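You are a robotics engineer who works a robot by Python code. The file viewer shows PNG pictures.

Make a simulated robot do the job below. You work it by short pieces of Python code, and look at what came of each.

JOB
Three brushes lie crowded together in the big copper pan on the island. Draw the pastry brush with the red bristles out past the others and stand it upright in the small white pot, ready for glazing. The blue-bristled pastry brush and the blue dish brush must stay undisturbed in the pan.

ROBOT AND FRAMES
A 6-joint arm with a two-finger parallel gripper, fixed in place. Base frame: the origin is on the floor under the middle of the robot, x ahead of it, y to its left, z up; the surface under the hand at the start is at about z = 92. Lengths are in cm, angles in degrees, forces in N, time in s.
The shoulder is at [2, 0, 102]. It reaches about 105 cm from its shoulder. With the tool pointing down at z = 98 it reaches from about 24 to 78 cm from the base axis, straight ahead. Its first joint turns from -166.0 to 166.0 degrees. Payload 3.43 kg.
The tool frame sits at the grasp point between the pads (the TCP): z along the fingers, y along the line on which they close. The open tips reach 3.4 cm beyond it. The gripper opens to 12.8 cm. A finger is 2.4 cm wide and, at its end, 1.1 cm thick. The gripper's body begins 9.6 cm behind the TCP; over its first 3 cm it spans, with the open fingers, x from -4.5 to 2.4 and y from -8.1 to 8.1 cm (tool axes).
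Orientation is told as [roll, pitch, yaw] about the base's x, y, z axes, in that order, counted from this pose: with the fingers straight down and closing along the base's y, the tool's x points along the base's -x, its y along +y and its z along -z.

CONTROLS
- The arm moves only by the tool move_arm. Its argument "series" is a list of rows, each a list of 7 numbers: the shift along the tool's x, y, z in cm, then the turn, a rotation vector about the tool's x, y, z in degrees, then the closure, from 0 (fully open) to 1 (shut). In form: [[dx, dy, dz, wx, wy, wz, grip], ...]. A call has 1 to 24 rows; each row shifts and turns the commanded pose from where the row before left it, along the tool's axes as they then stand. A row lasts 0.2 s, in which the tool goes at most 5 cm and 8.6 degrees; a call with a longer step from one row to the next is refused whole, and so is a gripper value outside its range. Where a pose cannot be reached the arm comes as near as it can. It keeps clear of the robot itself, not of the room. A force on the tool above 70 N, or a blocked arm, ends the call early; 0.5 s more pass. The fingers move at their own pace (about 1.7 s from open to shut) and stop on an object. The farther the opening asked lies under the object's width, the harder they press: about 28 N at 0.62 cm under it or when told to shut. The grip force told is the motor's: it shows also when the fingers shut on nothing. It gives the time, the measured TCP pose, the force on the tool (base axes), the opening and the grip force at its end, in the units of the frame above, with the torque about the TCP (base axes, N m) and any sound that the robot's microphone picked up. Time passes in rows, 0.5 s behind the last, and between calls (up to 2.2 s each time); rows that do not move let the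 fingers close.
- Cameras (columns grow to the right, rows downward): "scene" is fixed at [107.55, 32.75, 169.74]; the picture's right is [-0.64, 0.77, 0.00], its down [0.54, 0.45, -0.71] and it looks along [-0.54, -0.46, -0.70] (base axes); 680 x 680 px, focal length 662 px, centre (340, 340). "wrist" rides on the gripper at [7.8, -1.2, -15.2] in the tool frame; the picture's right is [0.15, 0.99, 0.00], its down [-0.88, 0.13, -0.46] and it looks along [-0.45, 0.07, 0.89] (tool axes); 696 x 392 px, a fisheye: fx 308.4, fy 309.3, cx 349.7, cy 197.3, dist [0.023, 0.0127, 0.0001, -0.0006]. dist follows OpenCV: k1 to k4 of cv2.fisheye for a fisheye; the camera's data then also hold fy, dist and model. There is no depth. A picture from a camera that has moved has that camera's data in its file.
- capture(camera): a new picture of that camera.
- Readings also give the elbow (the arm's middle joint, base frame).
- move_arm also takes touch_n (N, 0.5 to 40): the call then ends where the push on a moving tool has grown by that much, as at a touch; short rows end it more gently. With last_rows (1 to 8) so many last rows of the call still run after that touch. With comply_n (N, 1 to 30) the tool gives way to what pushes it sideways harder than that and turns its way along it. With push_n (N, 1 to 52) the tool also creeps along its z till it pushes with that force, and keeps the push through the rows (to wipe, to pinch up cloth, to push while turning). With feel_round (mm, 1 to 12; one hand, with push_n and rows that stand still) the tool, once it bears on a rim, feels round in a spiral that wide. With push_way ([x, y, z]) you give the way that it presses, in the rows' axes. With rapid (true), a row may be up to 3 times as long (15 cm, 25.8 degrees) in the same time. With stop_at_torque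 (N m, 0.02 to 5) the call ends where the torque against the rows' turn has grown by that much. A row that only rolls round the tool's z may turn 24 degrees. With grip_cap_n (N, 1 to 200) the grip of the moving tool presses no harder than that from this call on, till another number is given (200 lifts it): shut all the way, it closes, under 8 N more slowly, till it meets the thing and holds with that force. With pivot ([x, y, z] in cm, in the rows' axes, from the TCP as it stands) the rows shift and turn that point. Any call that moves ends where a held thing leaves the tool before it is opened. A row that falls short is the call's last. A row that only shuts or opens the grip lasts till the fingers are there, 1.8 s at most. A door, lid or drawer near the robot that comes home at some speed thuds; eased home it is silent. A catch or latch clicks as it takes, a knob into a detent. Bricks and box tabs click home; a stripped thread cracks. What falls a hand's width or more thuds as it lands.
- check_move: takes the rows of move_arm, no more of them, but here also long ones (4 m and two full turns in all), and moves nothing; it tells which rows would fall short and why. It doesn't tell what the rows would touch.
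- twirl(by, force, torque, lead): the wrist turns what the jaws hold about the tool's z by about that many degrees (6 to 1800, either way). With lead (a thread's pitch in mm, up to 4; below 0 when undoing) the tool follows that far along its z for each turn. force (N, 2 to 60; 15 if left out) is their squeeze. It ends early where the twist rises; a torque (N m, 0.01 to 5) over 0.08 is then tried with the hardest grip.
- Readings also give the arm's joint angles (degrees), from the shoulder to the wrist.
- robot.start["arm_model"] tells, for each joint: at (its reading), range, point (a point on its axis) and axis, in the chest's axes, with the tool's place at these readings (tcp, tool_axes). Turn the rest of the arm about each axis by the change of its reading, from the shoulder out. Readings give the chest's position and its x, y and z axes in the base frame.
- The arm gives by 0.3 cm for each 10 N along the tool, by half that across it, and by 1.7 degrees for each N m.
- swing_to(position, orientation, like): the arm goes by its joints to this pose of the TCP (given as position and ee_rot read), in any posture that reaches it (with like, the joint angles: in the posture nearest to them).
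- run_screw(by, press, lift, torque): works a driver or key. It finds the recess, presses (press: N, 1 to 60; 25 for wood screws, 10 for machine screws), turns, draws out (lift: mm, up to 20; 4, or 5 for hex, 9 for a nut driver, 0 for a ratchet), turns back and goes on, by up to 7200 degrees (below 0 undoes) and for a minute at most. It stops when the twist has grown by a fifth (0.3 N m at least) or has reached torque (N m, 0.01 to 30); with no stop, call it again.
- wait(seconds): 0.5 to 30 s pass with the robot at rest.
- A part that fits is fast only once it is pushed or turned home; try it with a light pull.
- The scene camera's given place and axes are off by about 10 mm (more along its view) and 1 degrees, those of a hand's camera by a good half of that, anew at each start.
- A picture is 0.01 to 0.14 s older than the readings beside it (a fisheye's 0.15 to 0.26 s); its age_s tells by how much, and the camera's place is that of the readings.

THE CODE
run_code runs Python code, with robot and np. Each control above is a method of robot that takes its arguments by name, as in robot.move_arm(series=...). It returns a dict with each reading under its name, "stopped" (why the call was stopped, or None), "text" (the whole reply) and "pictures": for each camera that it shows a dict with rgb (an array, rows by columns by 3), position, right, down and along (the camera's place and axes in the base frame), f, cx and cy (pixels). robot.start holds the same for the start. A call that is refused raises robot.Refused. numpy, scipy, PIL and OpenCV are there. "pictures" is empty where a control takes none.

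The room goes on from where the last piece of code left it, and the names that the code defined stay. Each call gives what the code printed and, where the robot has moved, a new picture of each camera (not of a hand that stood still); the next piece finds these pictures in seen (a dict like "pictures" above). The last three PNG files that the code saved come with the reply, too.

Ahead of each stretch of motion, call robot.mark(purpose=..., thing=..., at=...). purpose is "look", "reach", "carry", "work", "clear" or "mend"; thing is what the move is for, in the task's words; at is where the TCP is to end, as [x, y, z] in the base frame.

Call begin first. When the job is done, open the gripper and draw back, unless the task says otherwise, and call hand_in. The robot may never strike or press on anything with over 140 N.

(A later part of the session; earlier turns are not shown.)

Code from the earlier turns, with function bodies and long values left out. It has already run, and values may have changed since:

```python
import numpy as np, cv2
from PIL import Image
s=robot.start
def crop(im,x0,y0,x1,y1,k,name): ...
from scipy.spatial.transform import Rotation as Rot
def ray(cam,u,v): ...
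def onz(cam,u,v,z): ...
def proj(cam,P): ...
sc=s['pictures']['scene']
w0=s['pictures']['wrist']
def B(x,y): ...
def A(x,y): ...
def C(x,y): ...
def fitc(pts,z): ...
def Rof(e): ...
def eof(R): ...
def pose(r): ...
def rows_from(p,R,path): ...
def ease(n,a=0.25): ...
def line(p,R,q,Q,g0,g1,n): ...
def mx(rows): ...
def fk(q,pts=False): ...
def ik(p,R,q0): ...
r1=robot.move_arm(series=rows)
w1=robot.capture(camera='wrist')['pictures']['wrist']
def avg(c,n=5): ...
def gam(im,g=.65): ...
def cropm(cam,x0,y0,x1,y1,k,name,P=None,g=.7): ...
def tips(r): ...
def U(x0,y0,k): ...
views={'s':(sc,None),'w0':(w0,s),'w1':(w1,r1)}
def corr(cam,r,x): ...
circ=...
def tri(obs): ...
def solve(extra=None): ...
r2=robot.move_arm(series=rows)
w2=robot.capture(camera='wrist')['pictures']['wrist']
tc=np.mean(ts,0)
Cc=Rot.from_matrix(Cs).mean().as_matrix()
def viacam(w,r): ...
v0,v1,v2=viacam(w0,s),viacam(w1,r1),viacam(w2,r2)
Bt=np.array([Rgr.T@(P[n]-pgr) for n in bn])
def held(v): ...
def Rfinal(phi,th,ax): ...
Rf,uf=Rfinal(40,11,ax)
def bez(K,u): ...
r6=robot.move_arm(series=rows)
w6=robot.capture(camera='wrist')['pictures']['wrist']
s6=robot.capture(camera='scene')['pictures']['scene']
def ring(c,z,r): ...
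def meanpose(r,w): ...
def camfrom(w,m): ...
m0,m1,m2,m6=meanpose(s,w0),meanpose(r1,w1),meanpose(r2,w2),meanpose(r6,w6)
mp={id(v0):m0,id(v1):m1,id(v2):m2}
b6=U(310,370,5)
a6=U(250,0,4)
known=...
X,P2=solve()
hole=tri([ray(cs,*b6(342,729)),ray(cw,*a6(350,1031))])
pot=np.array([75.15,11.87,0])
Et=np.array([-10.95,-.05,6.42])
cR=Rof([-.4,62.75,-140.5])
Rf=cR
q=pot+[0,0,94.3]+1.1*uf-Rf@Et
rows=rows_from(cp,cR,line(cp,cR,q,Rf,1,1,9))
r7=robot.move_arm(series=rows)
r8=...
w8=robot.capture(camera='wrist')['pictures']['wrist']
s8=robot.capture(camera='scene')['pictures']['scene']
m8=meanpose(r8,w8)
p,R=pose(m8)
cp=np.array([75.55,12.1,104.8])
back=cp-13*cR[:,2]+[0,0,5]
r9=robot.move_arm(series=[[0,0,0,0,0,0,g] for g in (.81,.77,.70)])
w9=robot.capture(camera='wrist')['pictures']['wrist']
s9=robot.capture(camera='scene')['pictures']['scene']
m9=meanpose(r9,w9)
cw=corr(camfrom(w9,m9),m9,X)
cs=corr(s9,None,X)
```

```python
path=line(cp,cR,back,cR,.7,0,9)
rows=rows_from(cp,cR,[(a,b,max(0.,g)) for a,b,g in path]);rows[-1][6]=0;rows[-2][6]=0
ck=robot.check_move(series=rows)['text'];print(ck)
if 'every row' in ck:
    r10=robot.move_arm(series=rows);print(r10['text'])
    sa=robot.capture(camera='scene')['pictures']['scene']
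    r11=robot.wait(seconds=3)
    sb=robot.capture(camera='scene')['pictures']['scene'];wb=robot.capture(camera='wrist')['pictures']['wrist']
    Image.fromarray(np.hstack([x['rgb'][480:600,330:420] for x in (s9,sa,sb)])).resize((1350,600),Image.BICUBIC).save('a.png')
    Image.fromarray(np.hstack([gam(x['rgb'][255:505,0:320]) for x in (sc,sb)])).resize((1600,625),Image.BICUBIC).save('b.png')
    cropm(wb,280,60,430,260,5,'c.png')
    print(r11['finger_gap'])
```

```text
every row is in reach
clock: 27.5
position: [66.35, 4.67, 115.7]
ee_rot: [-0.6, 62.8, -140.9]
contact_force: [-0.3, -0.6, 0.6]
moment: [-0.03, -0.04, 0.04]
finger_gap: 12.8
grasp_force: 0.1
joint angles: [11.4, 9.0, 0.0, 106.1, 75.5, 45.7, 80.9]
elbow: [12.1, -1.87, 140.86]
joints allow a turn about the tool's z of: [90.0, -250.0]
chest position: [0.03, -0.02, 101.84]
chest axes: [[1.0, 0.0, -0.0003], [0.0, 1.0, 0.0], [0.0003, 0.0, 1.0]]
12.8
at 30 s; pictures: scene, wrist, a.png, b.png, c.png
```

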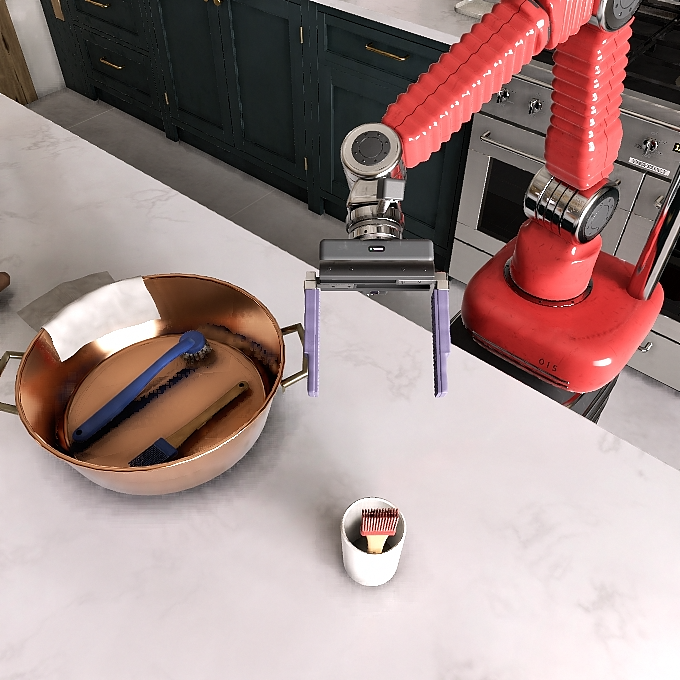

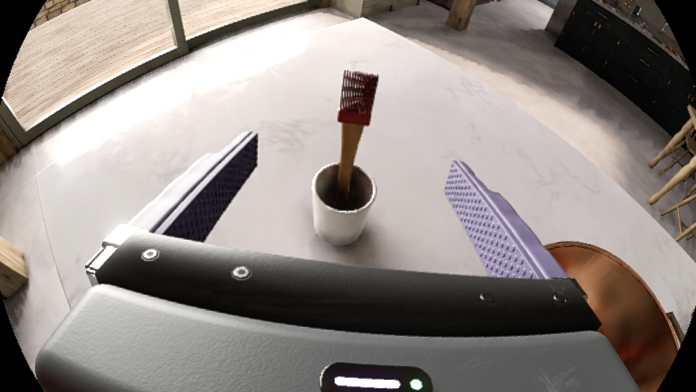

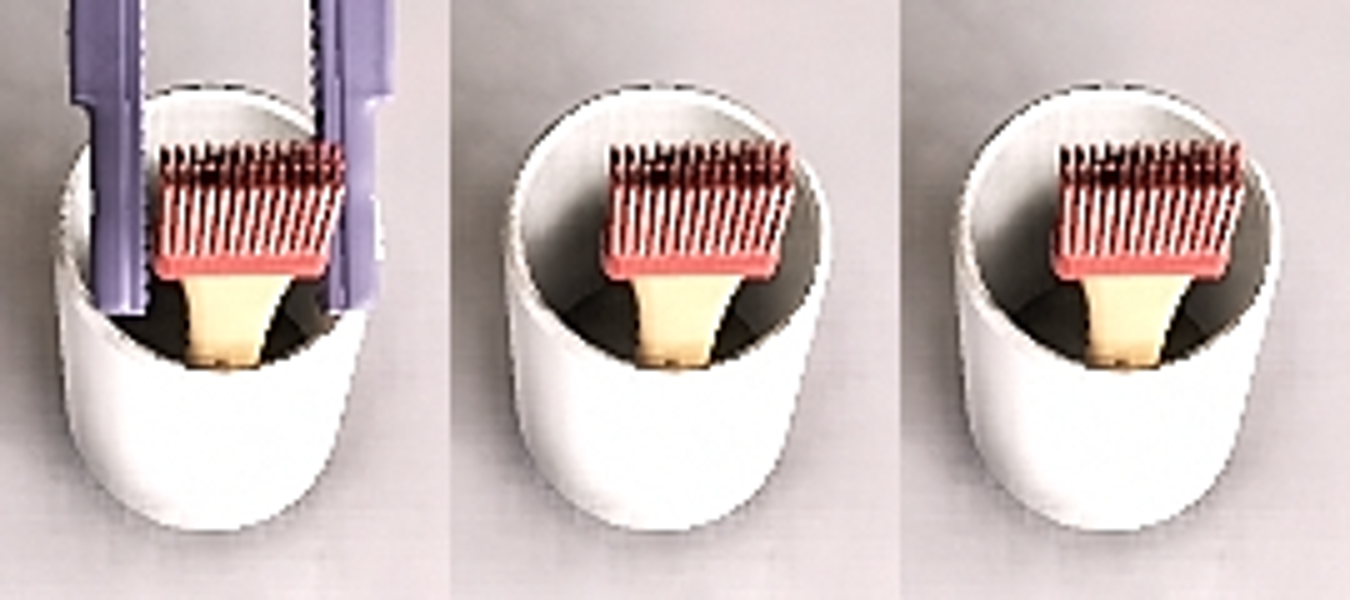

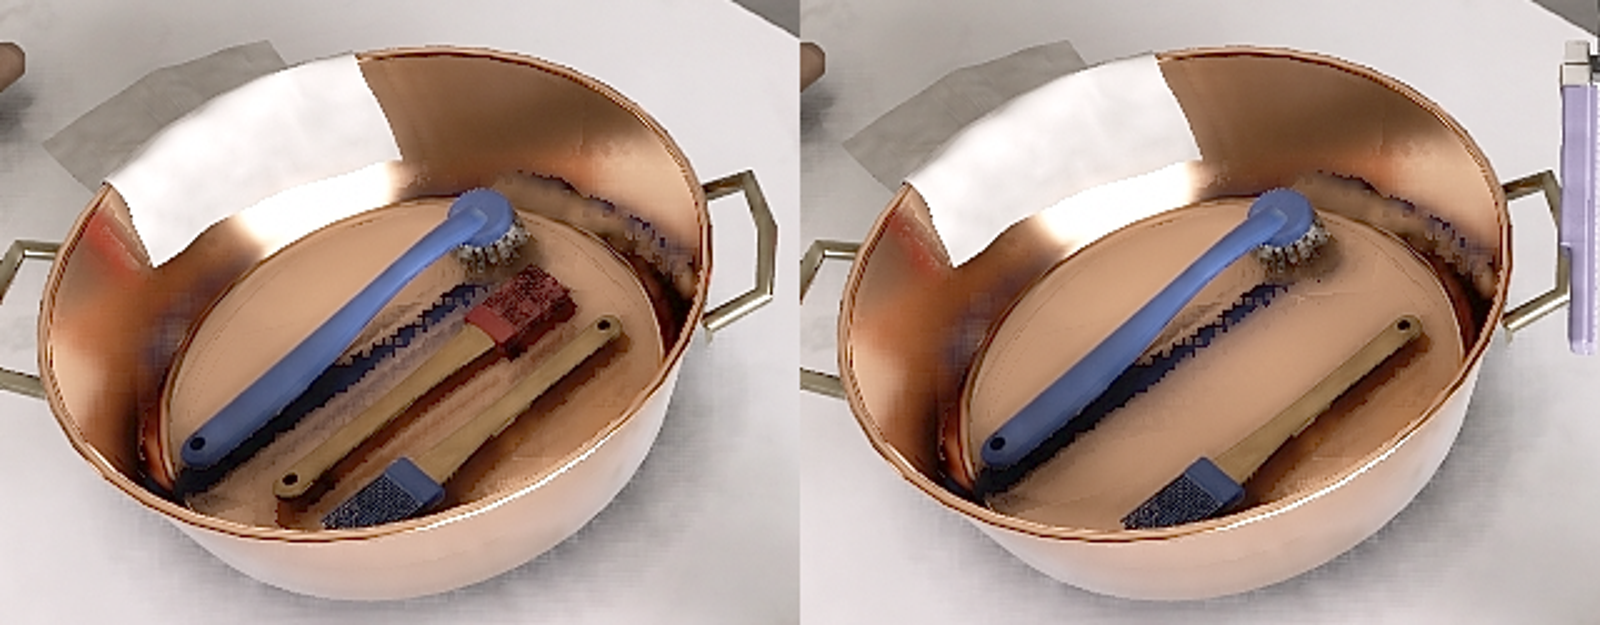

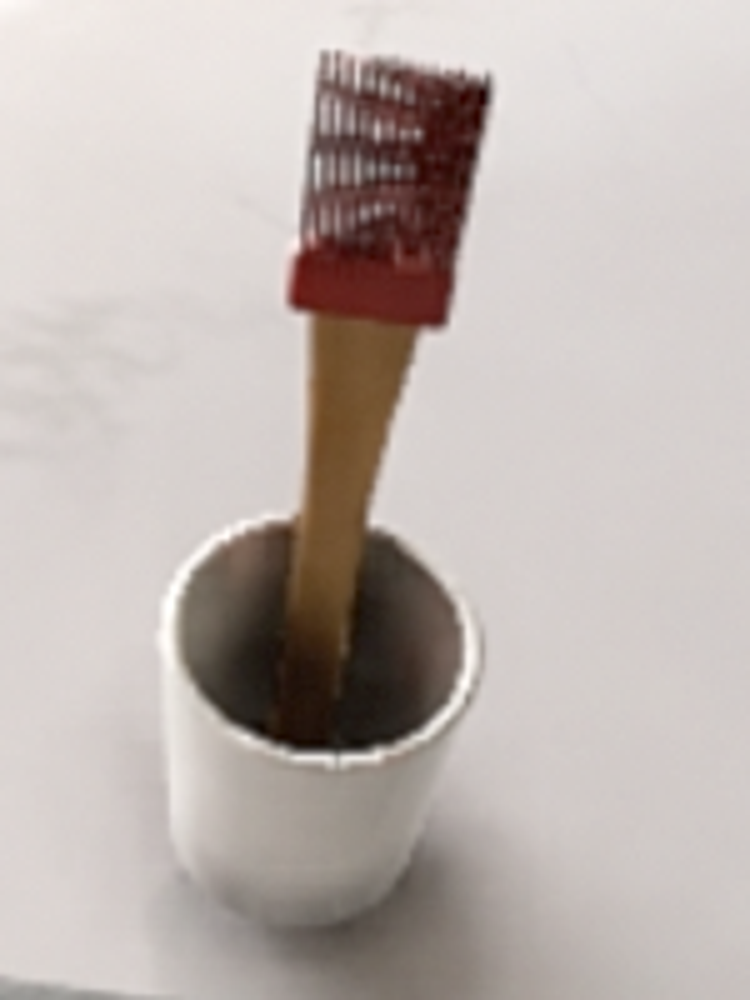

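Request:
hand_in()

```text
Handed in.
```

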